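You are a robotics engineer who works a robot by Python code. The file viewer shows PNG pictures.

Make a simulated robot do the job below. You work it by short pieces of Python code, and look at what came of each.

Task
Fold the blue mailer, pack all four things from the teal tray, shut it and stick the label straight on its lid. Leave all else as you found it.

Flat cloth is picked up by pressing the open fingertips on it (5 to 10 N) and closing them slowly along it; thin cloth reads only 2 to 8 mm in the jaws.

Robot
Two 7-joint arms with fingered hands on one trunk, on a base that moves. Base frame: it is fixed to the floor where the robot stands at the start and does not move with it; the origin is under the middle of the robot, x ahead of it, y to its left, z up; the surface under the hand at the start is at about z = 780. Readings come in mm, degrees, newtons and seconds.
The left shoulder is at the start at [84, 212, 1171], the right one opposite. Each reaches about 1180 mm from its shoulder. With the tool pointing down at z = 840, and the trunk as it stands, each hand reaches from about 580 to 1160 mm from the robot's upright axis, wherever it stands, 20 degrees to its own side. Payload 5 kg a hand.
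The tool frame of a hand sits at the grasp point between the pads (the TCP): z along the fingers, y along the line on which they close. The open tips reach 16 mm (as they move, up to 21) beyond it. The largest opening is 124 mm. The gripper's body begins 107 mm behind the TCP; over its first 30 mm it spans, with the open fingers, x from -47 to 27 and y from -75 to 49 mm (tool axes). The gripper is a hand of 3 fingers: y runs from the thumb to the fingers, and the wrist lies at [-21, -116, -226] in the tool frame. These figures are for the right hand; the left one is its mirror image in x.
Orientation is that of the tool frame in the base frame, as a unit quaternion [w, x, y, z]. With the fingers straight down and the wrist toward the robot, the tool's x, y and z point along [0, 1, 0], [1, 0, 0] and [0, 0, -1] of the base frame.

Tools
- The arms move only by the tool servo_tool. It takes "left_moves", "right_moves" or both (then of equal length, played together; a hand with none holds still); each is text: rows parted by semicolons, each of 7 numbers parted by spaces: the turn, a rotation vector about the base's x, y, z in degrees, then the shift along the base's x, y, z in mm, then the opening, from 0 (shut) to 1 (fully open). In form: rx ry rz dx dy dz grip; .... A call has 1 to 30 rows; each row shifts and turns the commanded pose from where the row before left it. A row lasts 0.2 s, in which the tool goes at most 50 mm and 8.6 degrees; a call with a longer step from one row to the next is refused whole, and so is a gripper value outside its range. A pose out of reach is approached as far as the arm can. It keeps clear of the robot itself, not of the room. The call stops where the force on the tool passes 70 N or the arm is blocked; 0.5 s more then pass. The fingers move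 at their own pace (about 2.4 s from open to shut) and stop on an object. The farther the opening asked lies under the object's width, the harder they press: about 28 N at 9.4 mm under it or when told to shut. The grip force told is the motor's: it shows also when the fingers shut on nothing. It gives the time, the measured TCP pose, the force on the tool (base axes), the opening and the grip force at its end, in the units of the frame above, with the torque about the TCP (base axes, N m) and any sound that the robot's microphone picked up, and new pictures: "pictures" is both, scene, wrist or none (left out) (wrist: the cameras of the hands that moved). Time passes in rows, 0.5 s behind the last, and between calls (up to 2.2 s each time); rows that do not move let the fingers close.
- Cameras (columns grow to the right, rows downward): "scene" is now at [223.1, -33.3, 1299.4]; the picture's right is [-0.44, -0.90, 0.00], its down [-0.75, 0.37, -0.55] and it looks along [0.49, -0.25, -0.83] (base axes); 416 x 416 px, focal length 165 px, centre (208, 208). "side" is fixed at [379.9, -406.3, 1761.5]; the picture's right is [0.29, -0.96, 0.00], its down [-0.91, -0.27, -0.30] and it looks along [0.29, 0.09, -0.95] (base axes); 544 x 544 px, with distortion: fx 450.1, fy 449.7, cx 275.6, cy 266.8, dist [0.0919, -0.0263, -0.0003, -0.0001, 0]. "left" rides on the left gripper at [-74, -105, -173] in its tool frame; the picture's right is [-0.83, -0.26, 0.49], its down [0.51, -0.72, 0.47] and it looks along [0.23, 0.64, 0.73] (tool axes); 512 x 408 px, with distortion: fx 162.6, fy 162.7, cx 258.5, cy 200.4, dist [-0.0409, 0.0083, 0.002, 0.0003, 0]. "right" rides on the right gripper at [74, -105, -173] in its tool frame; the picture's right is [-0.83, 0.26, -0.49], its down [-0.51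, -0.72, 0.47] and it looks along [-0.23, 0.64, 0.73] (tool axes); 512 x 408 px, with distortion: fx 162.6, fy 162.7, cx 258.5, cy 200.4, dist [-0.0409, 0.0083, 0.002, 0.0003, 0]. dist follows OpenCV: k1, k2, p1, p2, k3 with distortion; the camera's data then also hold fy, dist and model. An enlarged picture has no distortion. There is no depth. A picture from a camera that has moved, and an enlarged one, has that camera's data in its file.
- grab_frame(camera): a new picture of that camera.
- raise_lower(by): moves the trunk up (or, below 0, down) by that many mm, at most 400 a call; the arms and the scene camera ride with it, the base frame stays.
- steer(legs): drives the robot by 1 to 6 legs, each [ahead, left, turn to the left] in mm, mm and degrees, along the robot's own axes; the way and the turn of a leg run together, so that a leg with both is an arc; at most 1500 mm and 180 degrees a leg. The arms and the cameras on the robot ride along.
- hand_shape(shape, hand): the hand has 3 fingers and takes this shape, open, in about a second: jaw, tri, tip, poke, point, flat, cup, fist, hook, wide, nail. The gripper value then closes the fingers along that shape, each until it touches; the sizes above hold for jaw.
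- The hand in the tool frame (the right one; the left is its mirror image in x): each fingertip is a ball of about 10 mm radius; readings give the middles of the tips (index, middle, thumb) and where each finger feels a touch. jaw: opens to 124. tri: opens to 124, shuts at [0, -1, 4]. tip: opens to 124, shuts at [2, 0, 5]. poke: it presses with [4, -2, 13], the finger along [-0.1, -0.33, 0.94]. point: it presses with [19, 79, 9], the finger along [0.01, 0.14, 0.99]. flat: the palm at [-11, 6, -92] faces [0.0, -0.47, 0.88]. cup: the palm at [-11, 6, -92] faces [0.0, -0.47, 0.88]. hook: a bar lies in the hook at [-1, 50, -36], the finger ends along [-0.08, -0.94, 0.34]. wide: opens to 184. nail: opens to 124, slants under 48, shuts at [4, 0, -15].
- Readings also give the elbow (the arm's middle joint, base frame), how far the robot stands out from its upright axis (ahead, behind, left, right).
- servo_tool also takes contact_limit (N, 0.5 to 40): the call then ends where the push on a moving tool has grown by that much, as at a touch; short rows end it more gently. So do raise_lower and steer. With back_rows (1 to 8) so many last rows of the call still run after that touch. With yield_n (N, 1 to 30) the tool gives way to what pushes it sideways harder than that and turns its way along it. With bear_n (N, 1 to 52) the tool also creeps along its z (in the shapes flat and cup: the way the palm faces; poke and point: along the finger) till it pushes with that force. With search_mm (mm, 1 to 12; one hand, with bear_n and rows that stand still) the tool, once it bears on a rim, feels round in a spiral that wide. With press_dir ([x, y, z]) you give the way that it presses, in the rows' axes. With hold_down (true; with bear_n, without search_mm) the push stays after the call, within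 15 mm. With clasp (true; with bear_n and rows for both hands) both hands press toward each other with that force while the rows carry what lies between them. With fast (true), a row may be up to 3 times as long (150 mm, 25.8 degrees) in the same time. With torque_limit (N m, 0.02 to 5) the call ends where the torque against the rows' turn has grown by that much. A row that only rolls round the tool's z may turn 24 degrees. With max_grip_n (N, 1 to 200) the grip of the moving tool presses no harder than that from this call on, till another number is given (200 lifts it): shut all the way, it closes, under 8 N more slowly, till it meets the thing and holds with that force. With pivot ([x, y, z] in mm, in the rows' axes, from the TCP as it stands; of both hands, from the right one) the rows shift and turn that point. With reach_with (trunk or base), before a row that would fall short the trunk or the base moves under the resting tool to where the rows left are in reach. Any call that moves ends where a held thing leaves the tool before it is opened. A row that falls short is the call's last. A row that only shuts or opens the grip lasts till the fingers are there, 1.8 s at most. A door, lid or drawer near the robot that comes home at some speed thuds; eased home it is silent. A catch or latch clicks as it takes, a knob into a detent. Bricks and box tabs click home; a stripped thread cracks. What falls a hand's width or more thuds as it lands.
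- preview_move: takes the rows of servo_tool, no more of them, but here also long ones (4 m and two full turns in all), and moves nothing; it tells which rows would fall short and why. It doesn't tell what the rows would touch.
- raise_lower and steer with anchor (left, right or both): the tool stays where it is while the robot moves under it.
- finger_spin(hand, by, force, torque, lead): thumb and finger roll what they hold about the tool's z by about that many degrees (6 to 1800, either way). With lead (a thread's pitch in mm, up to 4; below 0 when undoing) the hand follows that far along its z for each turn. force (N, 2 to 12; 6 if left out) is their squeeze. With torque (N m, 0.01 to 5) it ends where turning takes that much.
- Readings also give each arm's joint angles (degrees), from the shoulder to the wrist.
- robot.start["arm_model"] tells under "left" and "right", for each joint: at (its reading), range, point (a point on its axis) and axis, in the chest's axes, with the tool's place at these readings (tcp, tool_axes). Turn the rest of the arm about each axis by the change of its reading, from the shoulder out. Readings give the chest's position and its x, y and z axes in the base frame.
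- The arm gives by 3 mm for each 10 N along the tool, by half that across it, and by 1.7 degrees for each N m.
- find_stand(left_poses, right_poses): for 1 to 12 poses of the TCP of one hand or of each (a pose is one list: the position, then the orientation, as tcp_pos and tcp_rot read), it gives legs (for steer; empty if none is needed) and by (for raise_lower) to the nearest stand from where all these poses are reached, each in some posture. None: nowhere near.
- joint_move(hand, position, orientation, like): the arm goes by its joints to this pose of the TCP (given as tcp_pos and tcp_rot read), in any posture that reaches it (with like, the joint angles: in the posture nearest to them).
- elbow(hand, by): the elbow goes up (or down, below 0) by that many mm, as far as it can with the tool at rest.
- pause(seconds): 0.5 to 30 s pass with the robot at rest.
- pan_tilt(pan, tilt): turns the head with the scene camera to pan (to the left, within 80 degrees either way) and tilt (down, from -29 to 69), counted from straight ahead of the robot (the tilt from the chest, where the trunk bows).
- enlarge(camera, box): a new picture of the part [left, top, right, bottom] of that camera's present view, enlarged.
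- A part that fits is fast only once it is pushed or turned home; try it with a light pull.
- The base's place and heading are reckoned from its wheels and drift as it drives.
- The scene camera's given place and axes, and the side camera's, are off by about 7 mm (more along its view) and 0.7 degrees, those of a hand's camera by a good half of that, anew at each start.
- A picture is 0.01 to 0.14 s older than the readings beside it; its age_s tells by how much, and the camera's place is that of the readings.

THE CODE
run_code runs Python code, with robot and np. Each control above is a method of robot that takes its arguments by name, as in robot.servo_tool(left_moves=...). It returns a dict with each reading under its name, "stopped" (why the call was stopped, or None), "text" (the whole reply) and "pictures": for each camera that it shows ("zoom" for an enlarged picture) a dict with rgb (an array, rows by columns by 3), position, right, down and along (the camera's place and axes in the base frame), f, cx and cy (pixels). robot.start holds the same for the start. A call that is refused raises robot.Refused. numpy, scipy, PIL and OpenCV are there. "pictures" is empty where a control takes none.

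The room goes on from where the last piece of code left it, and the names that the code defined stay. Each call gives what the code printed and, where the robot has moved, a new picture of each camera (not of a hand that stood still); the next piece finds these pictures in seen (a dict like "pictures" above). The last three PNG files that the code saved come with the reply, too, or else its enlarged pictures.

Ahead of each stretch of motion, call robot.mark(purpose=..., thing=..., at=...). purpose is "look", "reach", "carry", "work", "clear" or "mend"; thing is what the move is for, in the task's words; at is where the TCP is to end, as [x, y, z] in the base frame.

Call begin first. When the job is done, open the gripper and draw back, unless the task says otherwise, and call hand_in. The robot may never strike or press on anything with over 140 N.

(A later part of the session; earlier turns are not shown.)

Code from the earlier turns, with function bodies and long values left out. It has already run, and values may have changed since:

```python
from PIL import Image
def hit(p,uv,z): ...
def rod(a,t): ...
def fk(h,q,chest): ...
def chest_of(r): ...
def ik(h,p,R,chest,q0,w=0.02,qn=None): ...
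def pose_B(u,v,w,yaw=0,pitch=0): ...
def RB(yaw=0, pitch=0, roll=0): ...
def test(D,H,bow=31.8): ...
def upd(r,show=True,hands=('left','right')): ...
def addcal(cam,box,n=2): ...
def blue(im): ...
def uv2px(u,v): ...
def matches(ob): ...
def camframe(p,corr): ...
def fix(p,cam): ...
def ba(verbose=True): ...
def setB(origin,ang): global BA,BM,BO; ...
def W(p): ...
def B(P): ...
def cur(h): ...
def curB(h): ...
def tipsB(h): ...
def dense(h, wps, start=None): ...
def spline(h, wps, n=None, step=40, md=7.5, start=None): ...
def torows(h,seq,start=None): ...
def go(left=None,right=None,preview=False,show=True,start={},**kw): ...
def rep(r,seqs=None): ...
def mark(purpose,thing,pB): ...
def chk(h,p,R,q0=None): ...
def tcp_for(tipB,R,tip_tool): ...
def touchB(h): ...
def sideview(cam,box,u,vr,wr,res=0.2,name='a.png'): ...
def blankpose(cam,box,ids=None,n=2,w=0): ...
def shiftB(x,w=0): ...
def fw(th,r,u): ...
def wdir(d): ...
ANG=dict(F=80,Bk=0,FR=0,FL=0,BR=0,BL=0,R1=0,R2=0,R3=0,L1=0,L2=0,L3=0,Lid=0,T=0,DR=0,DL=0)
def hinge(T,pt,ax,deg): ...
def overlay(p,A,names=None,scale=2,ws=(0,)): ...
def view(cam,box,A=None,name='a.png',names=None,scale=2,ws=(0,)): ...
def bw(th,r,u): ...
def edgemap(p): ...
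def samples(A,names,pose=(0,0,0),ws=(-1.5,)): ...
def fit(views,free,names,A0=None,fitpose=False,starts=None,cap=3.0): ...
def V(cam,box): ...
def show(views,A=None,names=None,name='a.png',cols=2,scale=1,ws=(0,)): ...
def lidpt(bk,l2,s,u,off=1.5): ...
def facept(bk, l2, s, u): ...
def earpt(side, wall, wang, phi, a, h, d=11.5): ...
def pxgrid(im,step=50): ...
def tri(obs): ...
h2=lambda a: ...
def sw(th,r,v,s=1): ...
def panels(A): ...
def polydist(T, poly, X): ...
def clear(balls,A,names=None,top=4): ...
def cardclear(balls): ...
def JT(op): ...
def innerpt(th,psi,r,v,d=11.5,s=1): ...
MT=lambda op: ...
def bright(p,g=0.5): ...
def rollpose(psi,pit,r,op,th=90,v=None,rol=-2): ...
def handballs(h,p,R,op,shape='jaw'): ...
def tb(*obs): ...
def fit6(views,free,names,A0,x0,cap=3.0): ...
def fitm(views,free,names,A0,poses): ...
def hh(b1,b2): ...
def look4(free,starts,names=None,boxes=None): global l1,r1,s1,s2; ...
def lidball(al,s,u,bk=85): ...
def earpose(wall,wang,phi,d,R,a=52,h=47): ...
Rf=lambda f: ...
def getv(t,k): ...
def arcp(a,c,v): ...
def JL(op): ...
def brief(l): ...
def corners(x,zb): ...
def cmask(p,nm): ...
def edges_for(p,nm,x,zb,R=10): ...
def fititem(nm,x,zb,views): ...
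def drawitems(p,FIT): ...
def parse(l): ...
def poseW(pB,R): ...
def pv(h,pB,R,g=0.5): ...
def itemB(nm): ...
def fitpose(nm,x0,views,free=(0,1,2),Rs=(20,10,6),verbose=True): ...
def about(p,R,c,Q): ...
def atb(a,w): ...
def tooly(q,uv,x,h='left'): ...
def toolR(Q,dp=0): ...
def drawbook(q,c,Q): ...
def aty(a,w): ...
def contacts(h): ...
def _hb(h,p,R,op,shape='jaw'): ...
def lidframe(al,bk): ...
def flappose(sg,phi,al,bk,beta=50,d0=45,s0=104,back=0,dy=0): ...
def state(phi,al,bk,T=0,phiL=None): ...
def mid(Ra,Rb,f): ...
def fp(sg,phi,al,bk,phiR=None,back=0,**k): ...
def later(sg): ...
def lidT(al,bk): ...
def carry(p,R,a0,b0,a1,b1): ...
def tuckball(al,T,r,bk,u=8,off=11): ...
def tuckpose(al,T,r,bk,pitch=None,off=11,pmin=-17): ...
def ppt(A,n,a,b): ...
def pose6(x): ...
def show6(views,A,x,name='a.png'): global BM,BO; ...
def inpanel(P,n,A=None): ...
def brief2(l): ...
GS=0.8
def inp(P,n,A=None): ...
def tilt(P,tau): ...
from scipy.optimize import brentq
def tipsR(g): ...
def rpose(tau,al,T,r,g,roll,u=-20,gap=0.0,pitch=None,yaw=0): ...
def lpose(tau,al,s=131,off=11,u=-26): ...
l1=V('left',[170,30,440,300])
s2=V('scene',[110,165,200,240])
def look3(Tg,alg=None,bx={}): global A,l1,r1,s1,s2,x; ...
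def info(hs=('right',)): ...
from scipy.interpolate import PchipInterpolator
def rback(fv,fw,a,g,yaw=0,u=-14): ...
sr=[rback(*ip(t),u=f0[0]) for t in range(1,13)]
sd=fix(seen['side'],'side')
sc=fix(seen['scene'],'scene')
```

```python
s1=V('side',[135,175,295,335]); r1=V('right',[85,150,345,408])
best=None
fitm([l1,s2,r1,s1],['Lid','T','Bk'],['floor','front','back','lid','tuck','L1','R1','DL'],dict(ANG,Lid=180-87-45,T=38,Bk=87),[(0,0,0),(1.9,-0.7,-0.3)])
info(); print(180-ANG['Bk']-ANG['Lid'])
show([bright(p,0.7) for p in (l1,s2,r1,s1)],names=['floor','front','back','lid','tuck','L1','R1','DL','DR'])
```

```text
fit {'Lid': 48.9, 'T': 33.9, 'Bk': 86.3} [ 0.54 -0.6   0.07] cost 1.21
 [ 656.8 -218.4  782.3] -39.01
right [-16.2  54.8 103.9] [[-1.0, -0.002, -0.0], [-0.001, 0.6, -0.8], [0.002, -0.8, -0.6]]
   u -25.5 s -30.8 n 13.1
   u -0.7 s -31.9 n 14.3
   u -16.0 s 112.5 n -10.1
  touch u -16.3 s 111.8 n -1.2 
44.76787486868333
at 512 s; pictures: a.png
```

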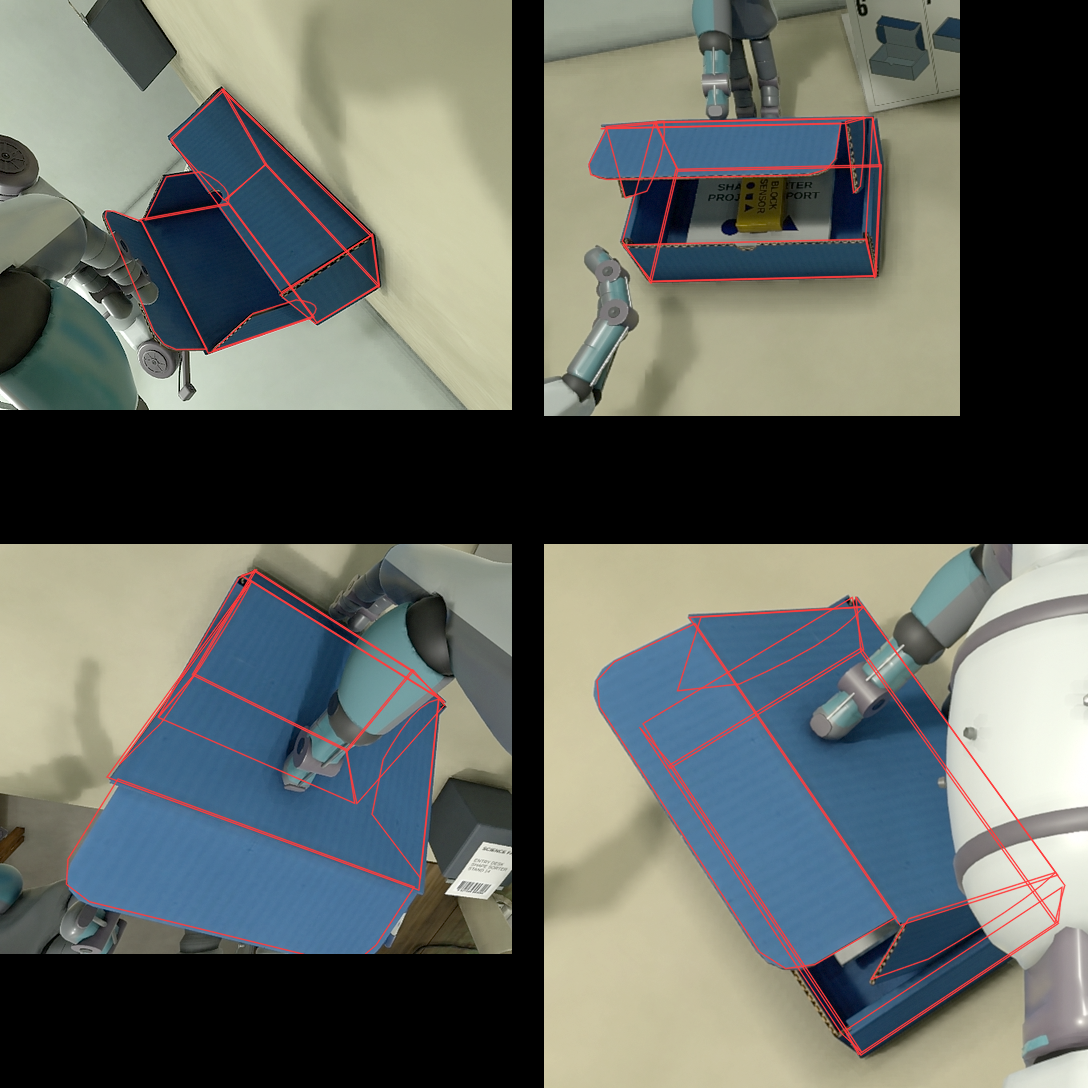

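```python
bk2=ANG['Bk']
def RL(a):
    a=np.radians(a); z=np.array([0,np.cos(a),np.sin(a)]); y=np.array([1.,0,0]); return np.column_stack([np.cross(y,z),y,z])
GL=0.9; YF=62*GL+9.5
def lpush(al,T,pitch=-48,u=-13,gap=0,back=0,rr=59,dv=0):
    H,es,n=lidframe(al,bk2); t=np.radians(T); et=np.cos(t)*es+np.sin(t)*n; no=np.sin(t)*es-np.cos(t)*n
    R=RL(pitch); lo=np.array([9.8,YF,15.6]); hi=np.array([21.2,YF,15.6])
    c=H+149.5*es+(rr+back)*et+(1.5+gap)*no+np.array([u,dv,0])
    p=c-R@lo; d=(R@(hi-lo))@no
    if d<0: p=p-d*no
    return p,R,GL
pl,Rl=curB('left')
pe,Re,_=lpush(44,34,gap=3,back=8); ps,_,_=lpush(44,34,gap=4,back=38)
print(pl.round(0),ps.round(0),pe.round(0))
P=PchipInterpolator([0,4,8,11],[pl,(pl+ps)/2+np.array([0,-18,8]),ps,pe])
sl=[(P(i),mid(Rl,Re,min(1,i/8.5)),GS+(GL-GS)*min(1,i/5)) for i in range(1,12)]
pr,Rr=curB('right'); sr=[(pr+np.array([0,-2.5,0.5])*min(1,i/5),Rr,1.0) for i in range(1,12)]
br=handballs('right',pr,Rr,124)
for p,R,g in sl: 
    bl=handballs('left',p,R,124*g); print(p.round(0),clear(bl,state(89.5,44,bk2,34),None,2),hh(bl,br)[0],min((round(c[2]-r+3),nm) for nm,c,r in bl))
go(left=sl,right=sr,preview=True)
for al_,T in ((44,34),(43.5,50),(43,70),(43,90),(41,108),(33,109),(25,109)):
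    p,R,g=lpush(al_,T); bl=handballs('left',p,R,124*g); print(al_,T,p.round(1),clear(bl,state(89.5,al_,bk2,T),None,4),hh(bl,br)[0])
go(left=sl+dense(sl[-1],[lpush(43,70),lpush(41,108),lpush(25,109)]) if False else sl+[lpush(43,70),lpush(41,108),lpush(25,109)],preview=True)
```

```text
[-142. -176.  157.] [ -78. -138.  207.] [ -78. -109.  201.]
[-134. -176.  167.] [(55.5, 'tuck', 'middle', 23), (61.3, 'tuck', 'index', 11)] (159.8, 'index', 'thumb') (64, 'cam')
[-126. -176.  176.] [(53.9, 'tuck', 'middle', 23), (59.8, 'tuck', 'index', 11)] (158.7, 'index', 'thumb') (95, 'cam')
[-118. -176.  184.] [(53.1, 'tuck', 'middle', 23), (59.5, 'tuck', 'index', 11)] (157.8, 'middle', 'thumb') (125, 'cam')
[-110. -175.  190.] [(52.9, 'tuck', 'middle', 23), (60.1, 'tuck', 'index', 11)] (156.3, 'middle', 'thumb') (153, 'cam')
[-101. -171.  196.] [(49.4, 'tuck', 'middle', 23), (57.5, 'tuck', 'index', 11)] (151.6, 'middle', 'thumb') (179, 'index')
[ -90. -161.  201.] [(41.4, 'tuck', 'middle', 23), (50.0, 'tuck', 'index', 11)] (142.7, 'middle', 'thumb') (184, 'index')
[ -82. -149.  205.] [(32.0, 'tuck', 'middle', 23), (40.7, 'tuck', 'index', 11)] (132.4, 'middle', 'thumb') (189, 'index')
[ -78. -138.  207.] [(23.5, 'tuck', 'middle', 23), (32.4, 'tuck', 'index', 11)] (122.7, 'middle', 'thumb') (191, 'index')
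[ -78. -128.  206.] [(16.1, 'tuck', 'middle', 23), (24.0, 'tuck', 'index', 11)] (113.6, 'middle', 'thumb') (191, 'index')
[ -78. -118.  205.] [(9.4, 'tuck', 'middle', 23), (14.1, 'tuck', 'index', 11)] (103.9, 'middle', 'thumb') (189, 'index')
[ -78. -109.  201.] [(3.9, 'tuck', 'index', 11), (4.5, 'tuck', 'middle', 23)] (93.3, 'middle', 'thumb') (185, 'index')
11 rows; every row is in reach
left fingertips at the last pose, as now bent (base frame): [[582.0, -133.0, 974.0], [596.0, -144.0, 990.0], [662.0, -43.0, 980.0]]
right fingertips at the last pose, as now bent (base frame): [[744.0, -256.0, 829.0], [729.0, -275.0, 828.0], [672.0, -209.0, 946.0]]
44 34 [ -78.3 -101.1  196.5] [(-2.1, 'tuck', 'index', 11), (1.5, 'tuck', 'middle', 23), (35.2, 'tuck', 'thumb', 39), (54.1, 'lid', 'middle', 23)] (84.8, 'middle', 'thumb')
43.5 50 [ -78.3 -103.   178.6] [(-3.1, 'tuck', 'index', 11), (2.4, 'tuck', 'middle', 23), (35.3, 'tuck', 'thumb', 39), (51.0, 'lid', 'middle', 23)] (80.6, 'middle', 'thumb')
43 70 [-78.3 -98.3 157.4] [(-0.8, 'tuck', 'index', 11), (2.2, 'tuck', 'middle', 23), (35.2, 'tuck', 'thumb', 39), (46.8, 'lid', 'middle', 23)] (72.8, 'middle', 'thumb')
43 90 [-78.3 -87.2 141.4] [(1.6, 'tuck', 'middle', 23), (4.2, 'tuck', 'index', 11), (35.1, 'tuck', 'thumb', 39), (42.9, 'lid', 'middle', 23)] (62.5, 'middle', 'thumb')
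41 108 [-78.3 -77.5 127.1] [(2.5, 'tuck', 'middle', 23), (12.4, 'tuck', 'index', 11), (31.5, 'front', 'index', 11), (34.4, 'DL', 'thumb', 39)] (56.6, 'middle', 'thumb')
33 109 [-78.3 -83.1 107. ] [(2.5, 'tuck', 'middle', 23), (11.5, 'front', 'index', 11), (15.6, 'tuck', 'index', 11), (25.7, 'L1', 'thumb', 39)] (70.5, 'middle', 'thumb')
25 109 [-78.3 -86.5  86.3] [(-4.1, 'front', 'index', 11), (2.2, 'tuck', 'middle', 23), (9.5, 'front', 'middle', 23), (15.7, 'L1', 'thumb', 39)] (85.4, 'middle', 'thumb')
14 rows; every row is in reach
left fingertips at the last pose, as now bent (base frame): [[599.0, -147.0, 860.0], [613.0, -158.0, 876.0], [679.0, -57.0, 866.0]]
at 512 s; pictures: scene, side
```

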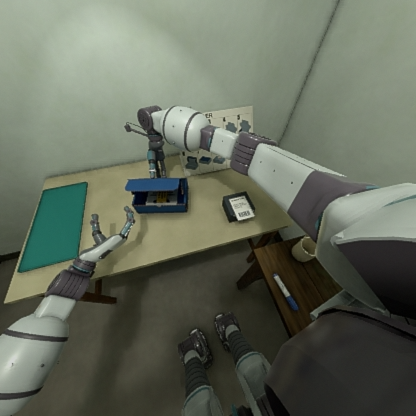

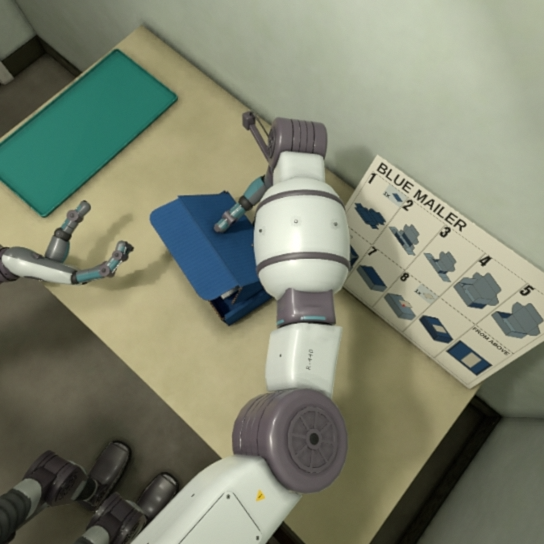

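```python
A_,ps_=fit([l1,s2,r1,s1],['F','Bk'],['floor','front','back','lid','tuck','L1','R1'],A0=ANG,fitpose=False)
T_,poly=panels(ANG)['front']; print(np.round(T_,2),poly)
mark('reach','mailer tuck flap',sl[-1][0])
r=go(left=sl,right=sr)
l1=V('left',[150,90,400,330]); s1=V('side',[110,175,270,335]); s2=V('scene',[105,160,195,235]); r1=V('right',[70,170,310,408])
show([bright(p,0.7) for p in (l1,s2,r1,s1)],A=state(89.5,44,bk2,34),names=['floor','front','lid','tuck'])
```

```text
fit {'F': 84.3, 'Bk': 86.3} [0 0 0] cost 1.22
[[ 1.000e+00  0.000e+00  0.000e+00  0.000e+00]
 [ 0.000e+00  7.000e-02  1.000e+00 -7.008e+01]
 [ 0.000e+00 -1.000e+00  7.000e-02 -7.820e+01]
 [ 0.000e+00  0.000e+00  0.000e+00  1.000e+00]] [(-118, -77), (118, -77), (118, -154.3), (-118, -154.3)]
t 516.9 stopped: None
  | right_touch: [-, -, [-0.1, -71.0, 12.3]]
  | left joints allow a turn about the tool's z of: [0.0, -230.0]
  | right joints allow a turn about the tool's z of: [50.0, -100.0]
left tcpB [ -78.7 -109.6  197.8] err [-0.4 -1.1 -3. ] 0.1deg F [ 0.1 -0.4 -0.2] T [-0.01 -0.01  0.03] open 111.4 gf 0.0
   tips [[-13.5, -112.3, 187.7], [-13.6, -94.8, 204.5], [-145.3, -106.7, 195.2]] tool [[-8.8, 65.2, 5.8], [15.5, 65.1, 5.0], [0.4, -66.6, 3.8]]
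   q [129.0, 42.7, -143.2, 116.1, 31.1, 7.1, -2.2] elbowB [-388. -520.  668.]
right tcpB [-15.4  51.5 105.6] err [ 0.9 -0.8  1.2] 0.2deg F [-0.   1.3  0.6] T [-0.06 -0.01  0.04] open 115.7 gf 0.1
   tips [[-24.7, 91.4, 46.6], [0.1, 91.4, 45.0], [-15.1, 6.5, 161.6]] tool [[9.1, 71.2, 3.6], [-15.7, 72.4, 4.6], [0.0, -71.8, 2.2]]
   q [79.5, 18.9, -64.3, 57.5, 73.9, -97.8, 58.3] elbowB [ 361. -100.  360.]
at 519 s; pictures: scene, right, left, side, a.png
```

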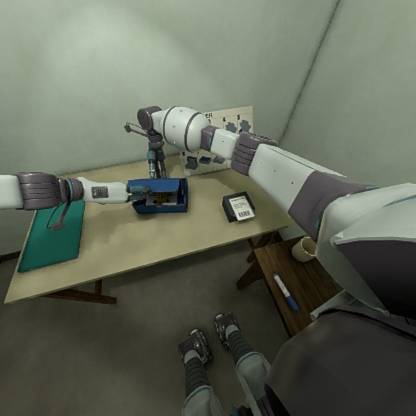

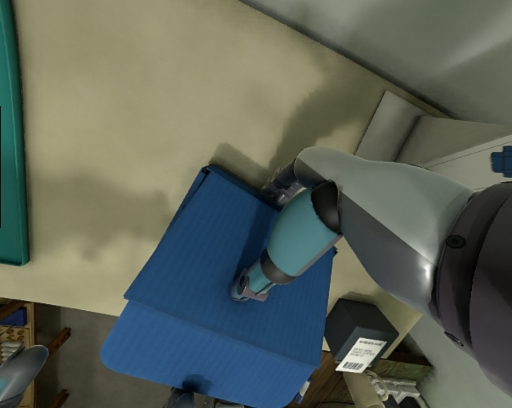

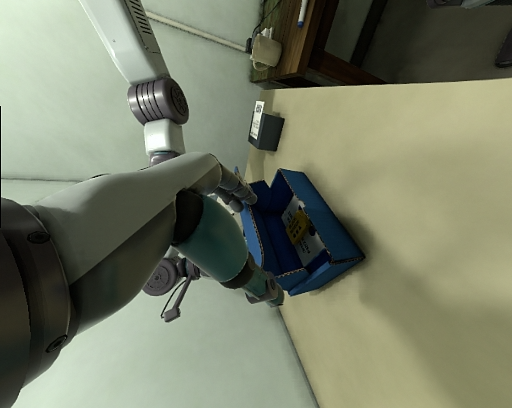

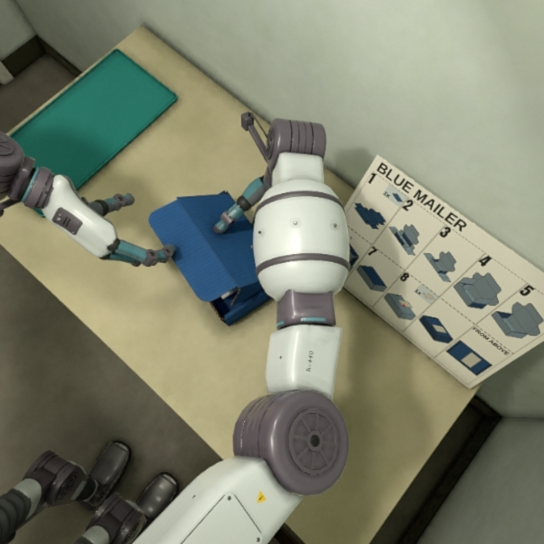

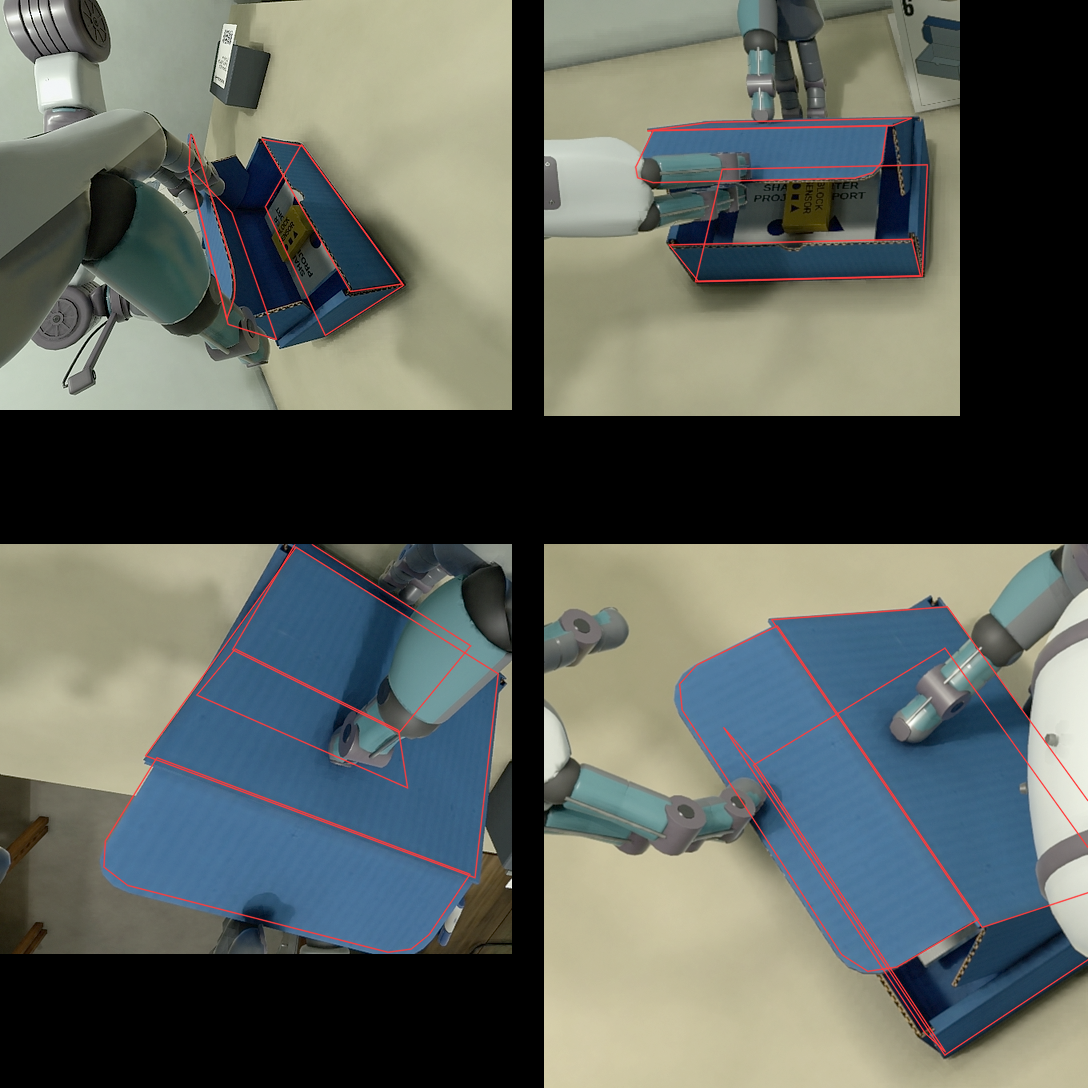

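```python
key=np.array([(44.3,35),(43.7,50),(43.2,70),(43,90),(42,103)],float); ip=PchipInterpolator(key[:,1],key)
sl=[lpush(*ip(T),rr=60.5,dv=1.0) for T in np.linspace(35,103,13)]
print([s[0].round(0).tolist() for s in sl])
mark('work','mailer tuck flap',sl[-1][0])
r=go(left=sl,contact_limit=16)
rep(r)
l1=V('left',[170,110,400,340]); s1=V('side',[135,175,295,335]); s2=V('scene',[115,160,205,235]); r1=V('right',[85,150,345,408])
A_,ps_=fit([l1,s2,r1,s1],['Lid','T'],['floor','front','back','lid','tuck','L1','R1'],A0=state(89.5,42,bk2,100),fitpose=True)
o_,a_=BO.copy(),BA; shiftB(ps_)
show([bright(p,0.7) for p in (l1,s2,r1,s1)],A=A_,names=['floor','front','lid','tuck']); setB(o_,a_)
```

```text
[[-78.0, -101.0, 197.0], [-78.0, -103.0, 190.0], [-78.0, -103.0, 183.0], [-78.0, -103.0, 177.0], [-78.0, -102.0, 170.0], [-78.0, -101.0, 164.0], [-78.0, -99.0, 158.0], [-78.0, -96.0, 153.0], [-78.0, -93.0, 148.0], [-78.0, -89.0, 143.0], [-78.0, -86.0, 139.0], [-78.0, -83.0, 135.0], [-78.0, -80.0, 131.0]]
t 523.9 stopped: None
  | left_touch: [-, [21.9, 68.1, 15.9], -]
  | right_touch: [[9.0, 66.0, 10.0], [-15.9, 67.3, 10.8], -]
  | left joints allow a turn about the tool's z of: [10.0, -120.0]
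left tcpB [-78.6 -80.5 133.5] err [-0.3 -0.7  3. ] 0.8deg F [ 0.9 -2.7  2.1] T [ 0.08 -0.18 -0.25] open 111.9 gf 0.0
   tips [[-13.7, -83.7, 124.5], [-12.4, -67.0, 140.7], [-145.2, -76.9, 130.3]] tool [[-8.3, 64.9, 5.5], [14.9, 66.1, 4.7], [0.4, -66.6, 3.8]]
   q [118.1, 40.7, -137.9, 108.3, 29.3, 8.2, -4.6] elbowB [-384. -492.  605.]
t 523.9 stopped: None
  | left_touch: [-, [21.9, 68.1, 15.9], -]
  | right_touch: [[9.0, 66.0, 10.0], [-15.9, 67.3, 10.8], -]
  | left joints allow a turn about the tool's z of: [10.0, -120.0]
left tcpB [-78.6 -80.5 133.5]  F [ 0.9 -2.7  2.1] T [ 0.08 -0.18 -0.25] open 111.9 gf 0.0
   tips [[-13.7, -83.7, 124.5], [-12.4, -67.0, 140.7], [-145.2, -76.9, 130.3]] tool [[-8.3, 64.9, 5.5], [14.9, 66.1, 4.7], [0.4, -66.6, 3.8]]
   q [118.1, 40.7, -137.9, 108.3, 29.3, 8.2, -4.6] elbowB [-384. -492.  605.]
right tcpB [-15.5  52.1 105.4]  F [-0.3  1.6  0. ] T [0.13 0.03 0.05] open 121.2 gf 0.1
   tips [[-24.1, 92.7, 46.1], [-0.1, 91.1, 44.9], [-15.6, 6.9, 162.3]] tool [[8.6, 71.8, 3.3], [-15.4, 71.8, 5.2], [0.2, -72.6, 1.8]]
   q [79.5, 19.0, -64.4, 57.7, 73.7, -97.6, 58.4] elbowB [ 361. -100.  360.]
fit {'Lid': 53.0, 'T': 95.5} [0.91 4.29 0.25] cost 1.14
at 524 s; pictures: scene, right, left, side, a.png
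```

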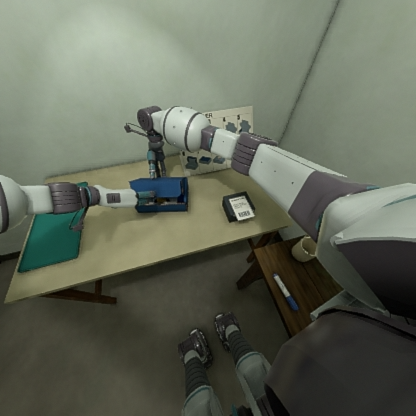

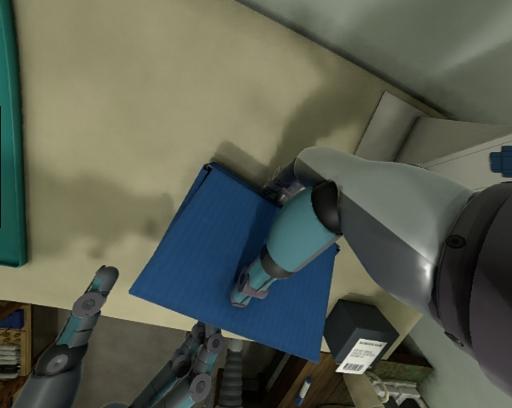

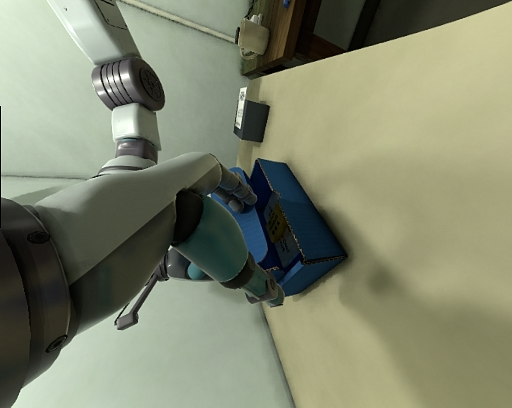

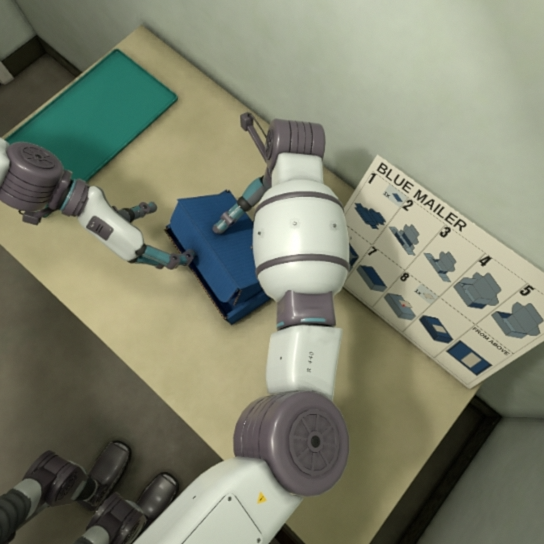

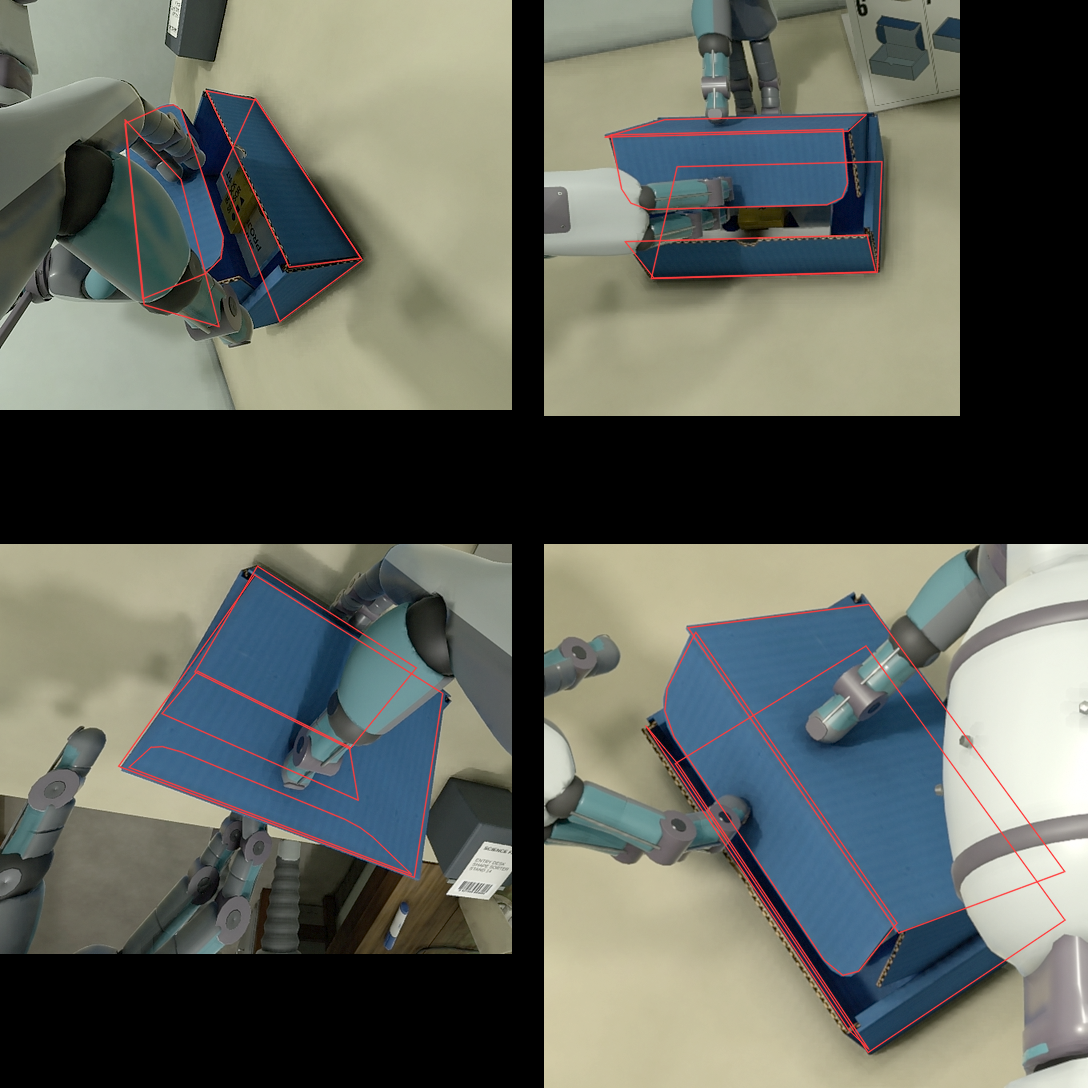

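```python
fitm([l1,s2,r1,s1],['Lid','T','Bk','F'],['floor','front','back','lid','tuck','L1','R1'],A_,[(0.9,4.3,0.25),(0.9,2,0.25)])
info(('left','right')); bk2=ANG['Bk']; ALT=180-bk2-ANG['Lid']; print(ALT)
H,es,n=lidframe(ALT,bk2); vf=-77-77.3*np.cos(np.radians(ANG['F']))+1.5; print('hinge',H,'front inner',vf,'span',H[1]-vf)
for T in (93,96,100,104): print(T,np.hypot(149.5+71.5*np.cos(np.radians(T))+1.5,71.5*np.sin(np.radians(T))).round(1))
show([bright(p,0.7) for p in (l1,s2,r1,s1)],names=['floor','front','back','lid','tuck'])
```

```text
fit {'Lid': 52.3, 'T': 95.9, 'Bk': 86.8, 'F': 85.5} [ 0.02  0.17 -0.  ] cost 1.14
 [ 659.7 -222.   782.3] -38.77
left [-79.9 -84.6 133.5] [[0.005, 1.0, 0.018], [0.743, -0.015, 0.669], [0.67, 0.01, -0.743]]
   u -15.0 s 159.8 n 74.1
   u -13.7 s 157.8 n 51.0
   u -146.4 s 158.1 n 65.0
  touch u -11.4 s 145.8 n 45.5 r 45.6 T 94.6
right [-16.2  47.7 105.4] [[-1.0, 0.002, -0.006], [0.006, 0.602, -0.798], [0.002, -0.798, -0.602]]
   u -24.6 s -24.8 n 17.9
   u -0.7 s -24.3 n 19.9
   u -16.5 s 116.1 n -13.7
  touch u -25.1 s -17.8 n 23.2 r 168.9 T 172.1
  touch u -0.2 s -18.8 n 24.4 r 170.0 T 171.8
40.91103248192146
hinge [ 0.         81.27702864 75.88189081] front inner -81.57660228850564 span 162.85363092966327
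93 163.7
96 160.2
100 155.4
104 150.6
at 524 s; pictures: a.png
```

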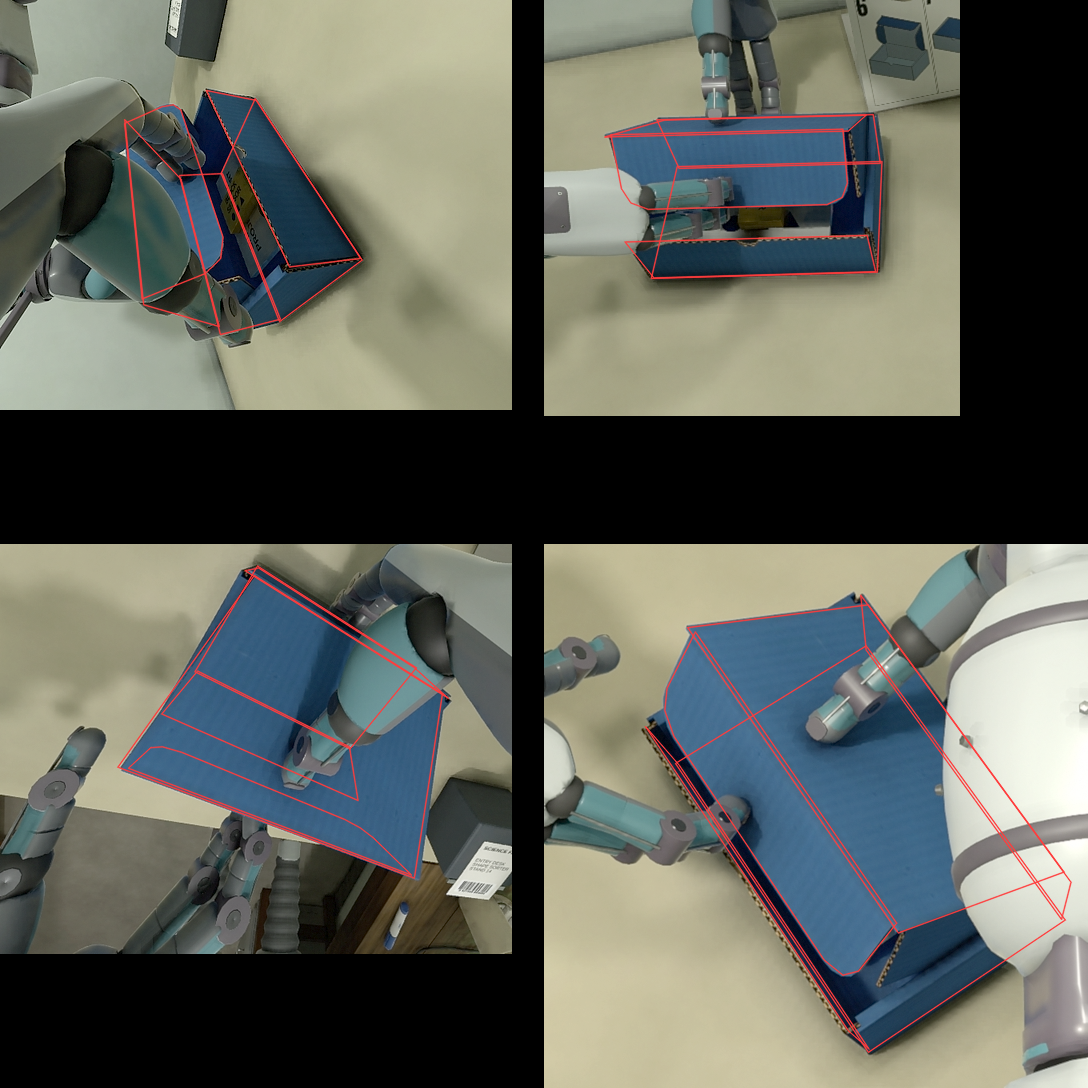

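```python
def lface(al,T,rr,pitch,u=-11.5):
    H,es,n=lidframe(al,bk2); t=np.radians(T); et=np.cos(t)*es+np.sin(t)*n; no=np.sin(t)*es-np.cos(t)*n
    R=RL(pitch); c=H+149.5*es+rr*et+1.5*no+np.array([u,0,0])
    return c-R@np.array([21.6,YF+2.5,15.8]),R,GL
tp=tipsB('right'); FB=(tp[0]+tp[1])/2; print(FB)
def rroll(al,off=10.3,dv=0,dw=0,g=1.0):
    H,es,n=lidframe(al,bk2); th=tipsR(g)[0]
    def d(a):
        p,R,_=rback(FB[1]+dv,FB[2]+dw,a,g,u=FB[0]); return -(p+R@th-H)@n-off
    a=brentq(d,-75,5); return rback(FB[1]+dv,FB[2]+dw,a,g,u=FB[0])
pl,Rl=curB('left'); print(pl.round(1),lface(ALT,95.5,45.6,-48)[0].round(1))
sl=[];sr=[]; N=11
for i in range(1,N+1):
    f=i/N; al_=41-19*np.clip((i-0.5)/(N-0.5),0,1); T=95.5+7*min(1,i/5)
    sl.append(lface(al_,T,45.6-6.6*f,-48-10*f)); sr.append(rroll(al_))
    bl=handballs('left',*sl[-1][:2],111); br=handballs('right',*sr[-1][:2],124)
    H,es,n=lidframe(al_,bk2); t=np.radians(T); tip=H+149.5*es+71.5*(np.cos(t)*es+np.sin(t)*n)
    print(round(al_,1),round(T,1),sl[-1][0].round(1),sr[-1][0].round(1),'tip',tip[1:].round(0),clear(bl,state(89.5,al_,bk2,T),['front','L1','DL'],2),clear(br,state(89.5,al_,bk2,T),['back'],2),hh(bl,br)[0])
go(left=sl,right=sr,preview=True)
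```

```text
[-12.65203745  87.49280524  45.52807477]
[-79.9 -84.6 133.5] [-79.3 -86.  134.8]
40.1 96.9 [-79.3 -85.6 133. ] [-15.6  45.9 103.6] tip [-72. 112.] [(37.7, 'front', 'index', 11), (41.5, 'DL', 'thumb', 39)] [(-3.0, 'back', 'index', 11), (-3.0, 'back', 'middle', 23)] (51.3, 'middle', 'thumb')
38.3 98.3 [-79.3 -86.3 128.9] [-15.6  44.4 102.5] tip [-72. 107.] [(33.8, 'front', 'index', 11), (41.0, 'DL', 'thumb', 39)] [(-3.0, 'back', 'index', 11), (-3.0, 'back', 'middle', 23)] (49.5, 'middle', 'thumb')
36.5 99.7 [-79.3 -86.7 124.9] [-15.6  42.9 101.4] tip [-71. 101.] [(29.9, 'front', 'index', 11), (40.6, 'DL', 'thumb', 39)] [(-2.9, 'back', 'index', 11), (-2.9, 'back', 'middle', 23)] (47.7, 'middle', 'thumb')
34.7 101.1 [-79.3 -87.1 120.9] [-15.6  41.5 100.2] tip [-70.  95.] [(26.2, 'front', 'index', 11), (37.4, 'L1', 'thumb', 39)] [(-2.9, 'back', 'index', 11), (-2.9, 'back', 'middle', 23)] (45.9, 'middle', 'thumb')
32.9 102.5 [-79.3 -87.3 117. ] [-15.6  40.   98.9] tip [-69.  90.] [(22.4, 'front', 'index', 11), (34.3, 'L1', 'thumb', 39)] [(-2.9, 'back', 'index', 11), (-2.9, 'back', 'middle', 23)] (44.0, 'middle', 'thumb')
31.0 102.5 [-79.3 -88.3 113.5] [-15.6  38.6  97.7] tip [-70.  85.] [(19.4, 'front', 'index', 11), (31.7, 'L1', 'thumb', 39)] [(-2.9, 'back', 'index', 11), (-2.9, 'back', 'middle', 23)] (42.9, 'middle', 'thumb')
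29.2 102.5 [-79.3 -89.3 109.9] [-15.6  37.2  96.3] tip [-70.  80.] [(16.5, 'front', 'index', 11), (29.2, 'L1', 'thumb', 39)] [(-2.9, 'back', 'index', 11), (-2.9, 'back', 'middle', 23)] (41.7, 'middle', 'thumb')
27.4 102.5 [-79.3 -90.1 106.4] [-15.6  35.9  94.9] tip [-70.  76.] [(13.6, 'front', 'index', 11), (25.6, 'front', 'middle', 23)] [(-2.8, 'back', 'index', 11), (-2.8, 'back', 'middle', 23)] (40.5, 'middle', 'thumb')
25.6 102.5 [-79.3 -90.8 102.8] [-15.6  34.6  93.5] tip [-70.  71.] [(11.0, 'front', 'index', 11), (21.7, 'front', 'middle', 23)] [(-2.8, 'back', 'index', 11), (-2.8, 'back', 'middle', 23)] (39.2, 'middle', 'thumb')
23.8 102.5 [-79.3 -91.5  99.2] [-15.6  33.3  92. ] tip [-70.  66.] [(8.5, 'front', 'index', 11), (17.8, 'front', 'middle', 23)] [(-2.8, 'back', 'index', 11), (-2.8, 'back', 'middle', 23)] (37.9, 'middle', 'thumb')
22.0 102.5 [-79.3 -91.9  95.6] [-15.6  32.   90.5] tip [-69.  61.] [(6.4, 'front', 'index', 11), (14.0, 'front', 'middle', 23)] [(-2.8, 'back', 'index', 11), (-2.8, 'back', 'middle', 23)] (36.7, 'middle', 'thumb')
11 rows; every row is in reach
left fingertips at the last pose, as now bent (base frame): [[594.0, -152.0, 869.0], [610.0, -166.0, 882.0], [681.0, -53.0, 876.0]]
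right fingertips at the last pose, as now bent (base frame): [[745.0, -257.0, 830.0], [729.0, -277.0, 828.0], [648.0, -191.0, 914.0]]
at 524 s; pictures: scene, side
```

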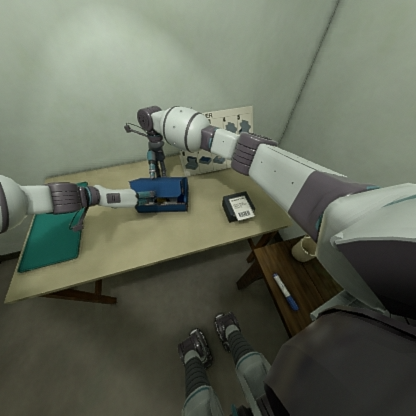

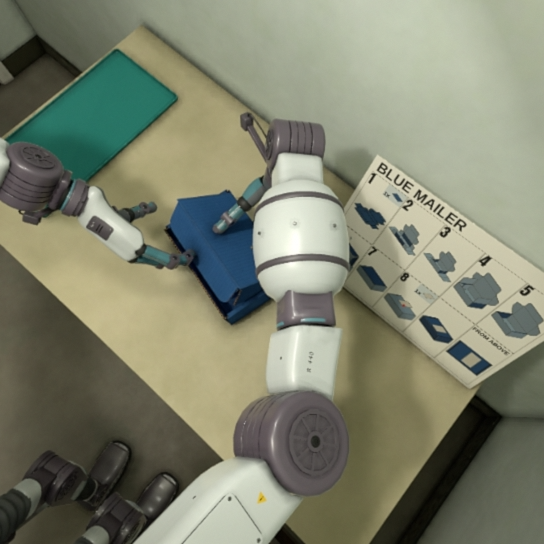

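```python
sl=[(p+np.array([-0.6,1.4,-0.5]),R,g) for p,R,g in sl]
mark('work','mailer lid',sr[-1][0])
r=go(left=sl,right=sr,contact_limit=12)
def look5(al_,T_,bx={}):
    global l1,s1,s2,r1
    b=dict(left=[180,110,410,340],side=[140,175,300,335],scene=[115,160,205,235],right=[85,120,345,380]); b.update(bx)
    l1,s1,s2,r1=[V(c,b[c]) for c in('left','side','scene','right')]
    fitm([l1,s2,r1,s1],['Lid','T','Bk','F'],['floor','front','back','lid','tuck','L1','R1'],state(89.5,al_,bk2,T_),[(0,0,0)])
    print('alpha',180-ANG['Bk']-ANG['Lid'])
    show([bright(p,0.7) for p in (l1,s2,r1,s1)],names=['floor','front','lid','tuck'])
look5(22,102)
```

```text
t 526.6 stopped: None
  | left_touch: [-, [20.8, 66.9, 16.7], -]
  | right_touch: [[8.4, 56.2, 10.6], -, [-0.4, -68.3, 11.2]]
  | left joints allow a turn about the tool's z of: [0.0, -240.0]
  | right joints allow a turn about the tool's z of: [80.0, -130.0]
left tcpB [-78.5 -90.   94.8] err [ 1.4  0.6 -0.3] 0.6deg F [-0.4 -3.9  0.1] T [ 0.    0.   -0.19] open 111.7 gf 0.1
   tips [[-13.7, -94.2, 85.1], [-13.1, -74.7, 98.4], [-145.1, -87.5, 92.5]] tool [[-8.3, 64.9, 5.5], [15.3, 65.4, 4.5], [0.4, -66.6, 3.8]]
   q [121.5, 31.1, -147.1, 103.8, 32.5, 12.5, 3.7] elbowB [-344. -437.  638.]
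right tcpB [-16.6  33.6  93.5] err [-1.   1.6  3. ] 0.2deg F [0.4 2.4 4.8] T [-0.02  0.02  0.01] open 111.8 gf 0.0
   tips [[-25.2, 81.5, 52.0], [-0.9, 88.6, 48.2], [-16.4, -25.0, 132.0]] tool [[8.4, 63.1, 6.0], [-15.9, 71.0, 5.0], [0.1, -70.1, 2.7]]
   q [77.5, 25.0, -68.9, 76.6, 61.7, -90.6, 70.6] elbowB [ 410. -106.  349.]
fit {'Lid': 69.7, 'T': 114.8, 'Bk': 86.6, 'F': 86.3} [ 0.58 -7.45  0.15] cost 1.23
 [ 653.5 -217.8  782.3] -38.62
alpha 23.749078830144754
at 529 s; pictures: scene, right, left, side, a.png
```

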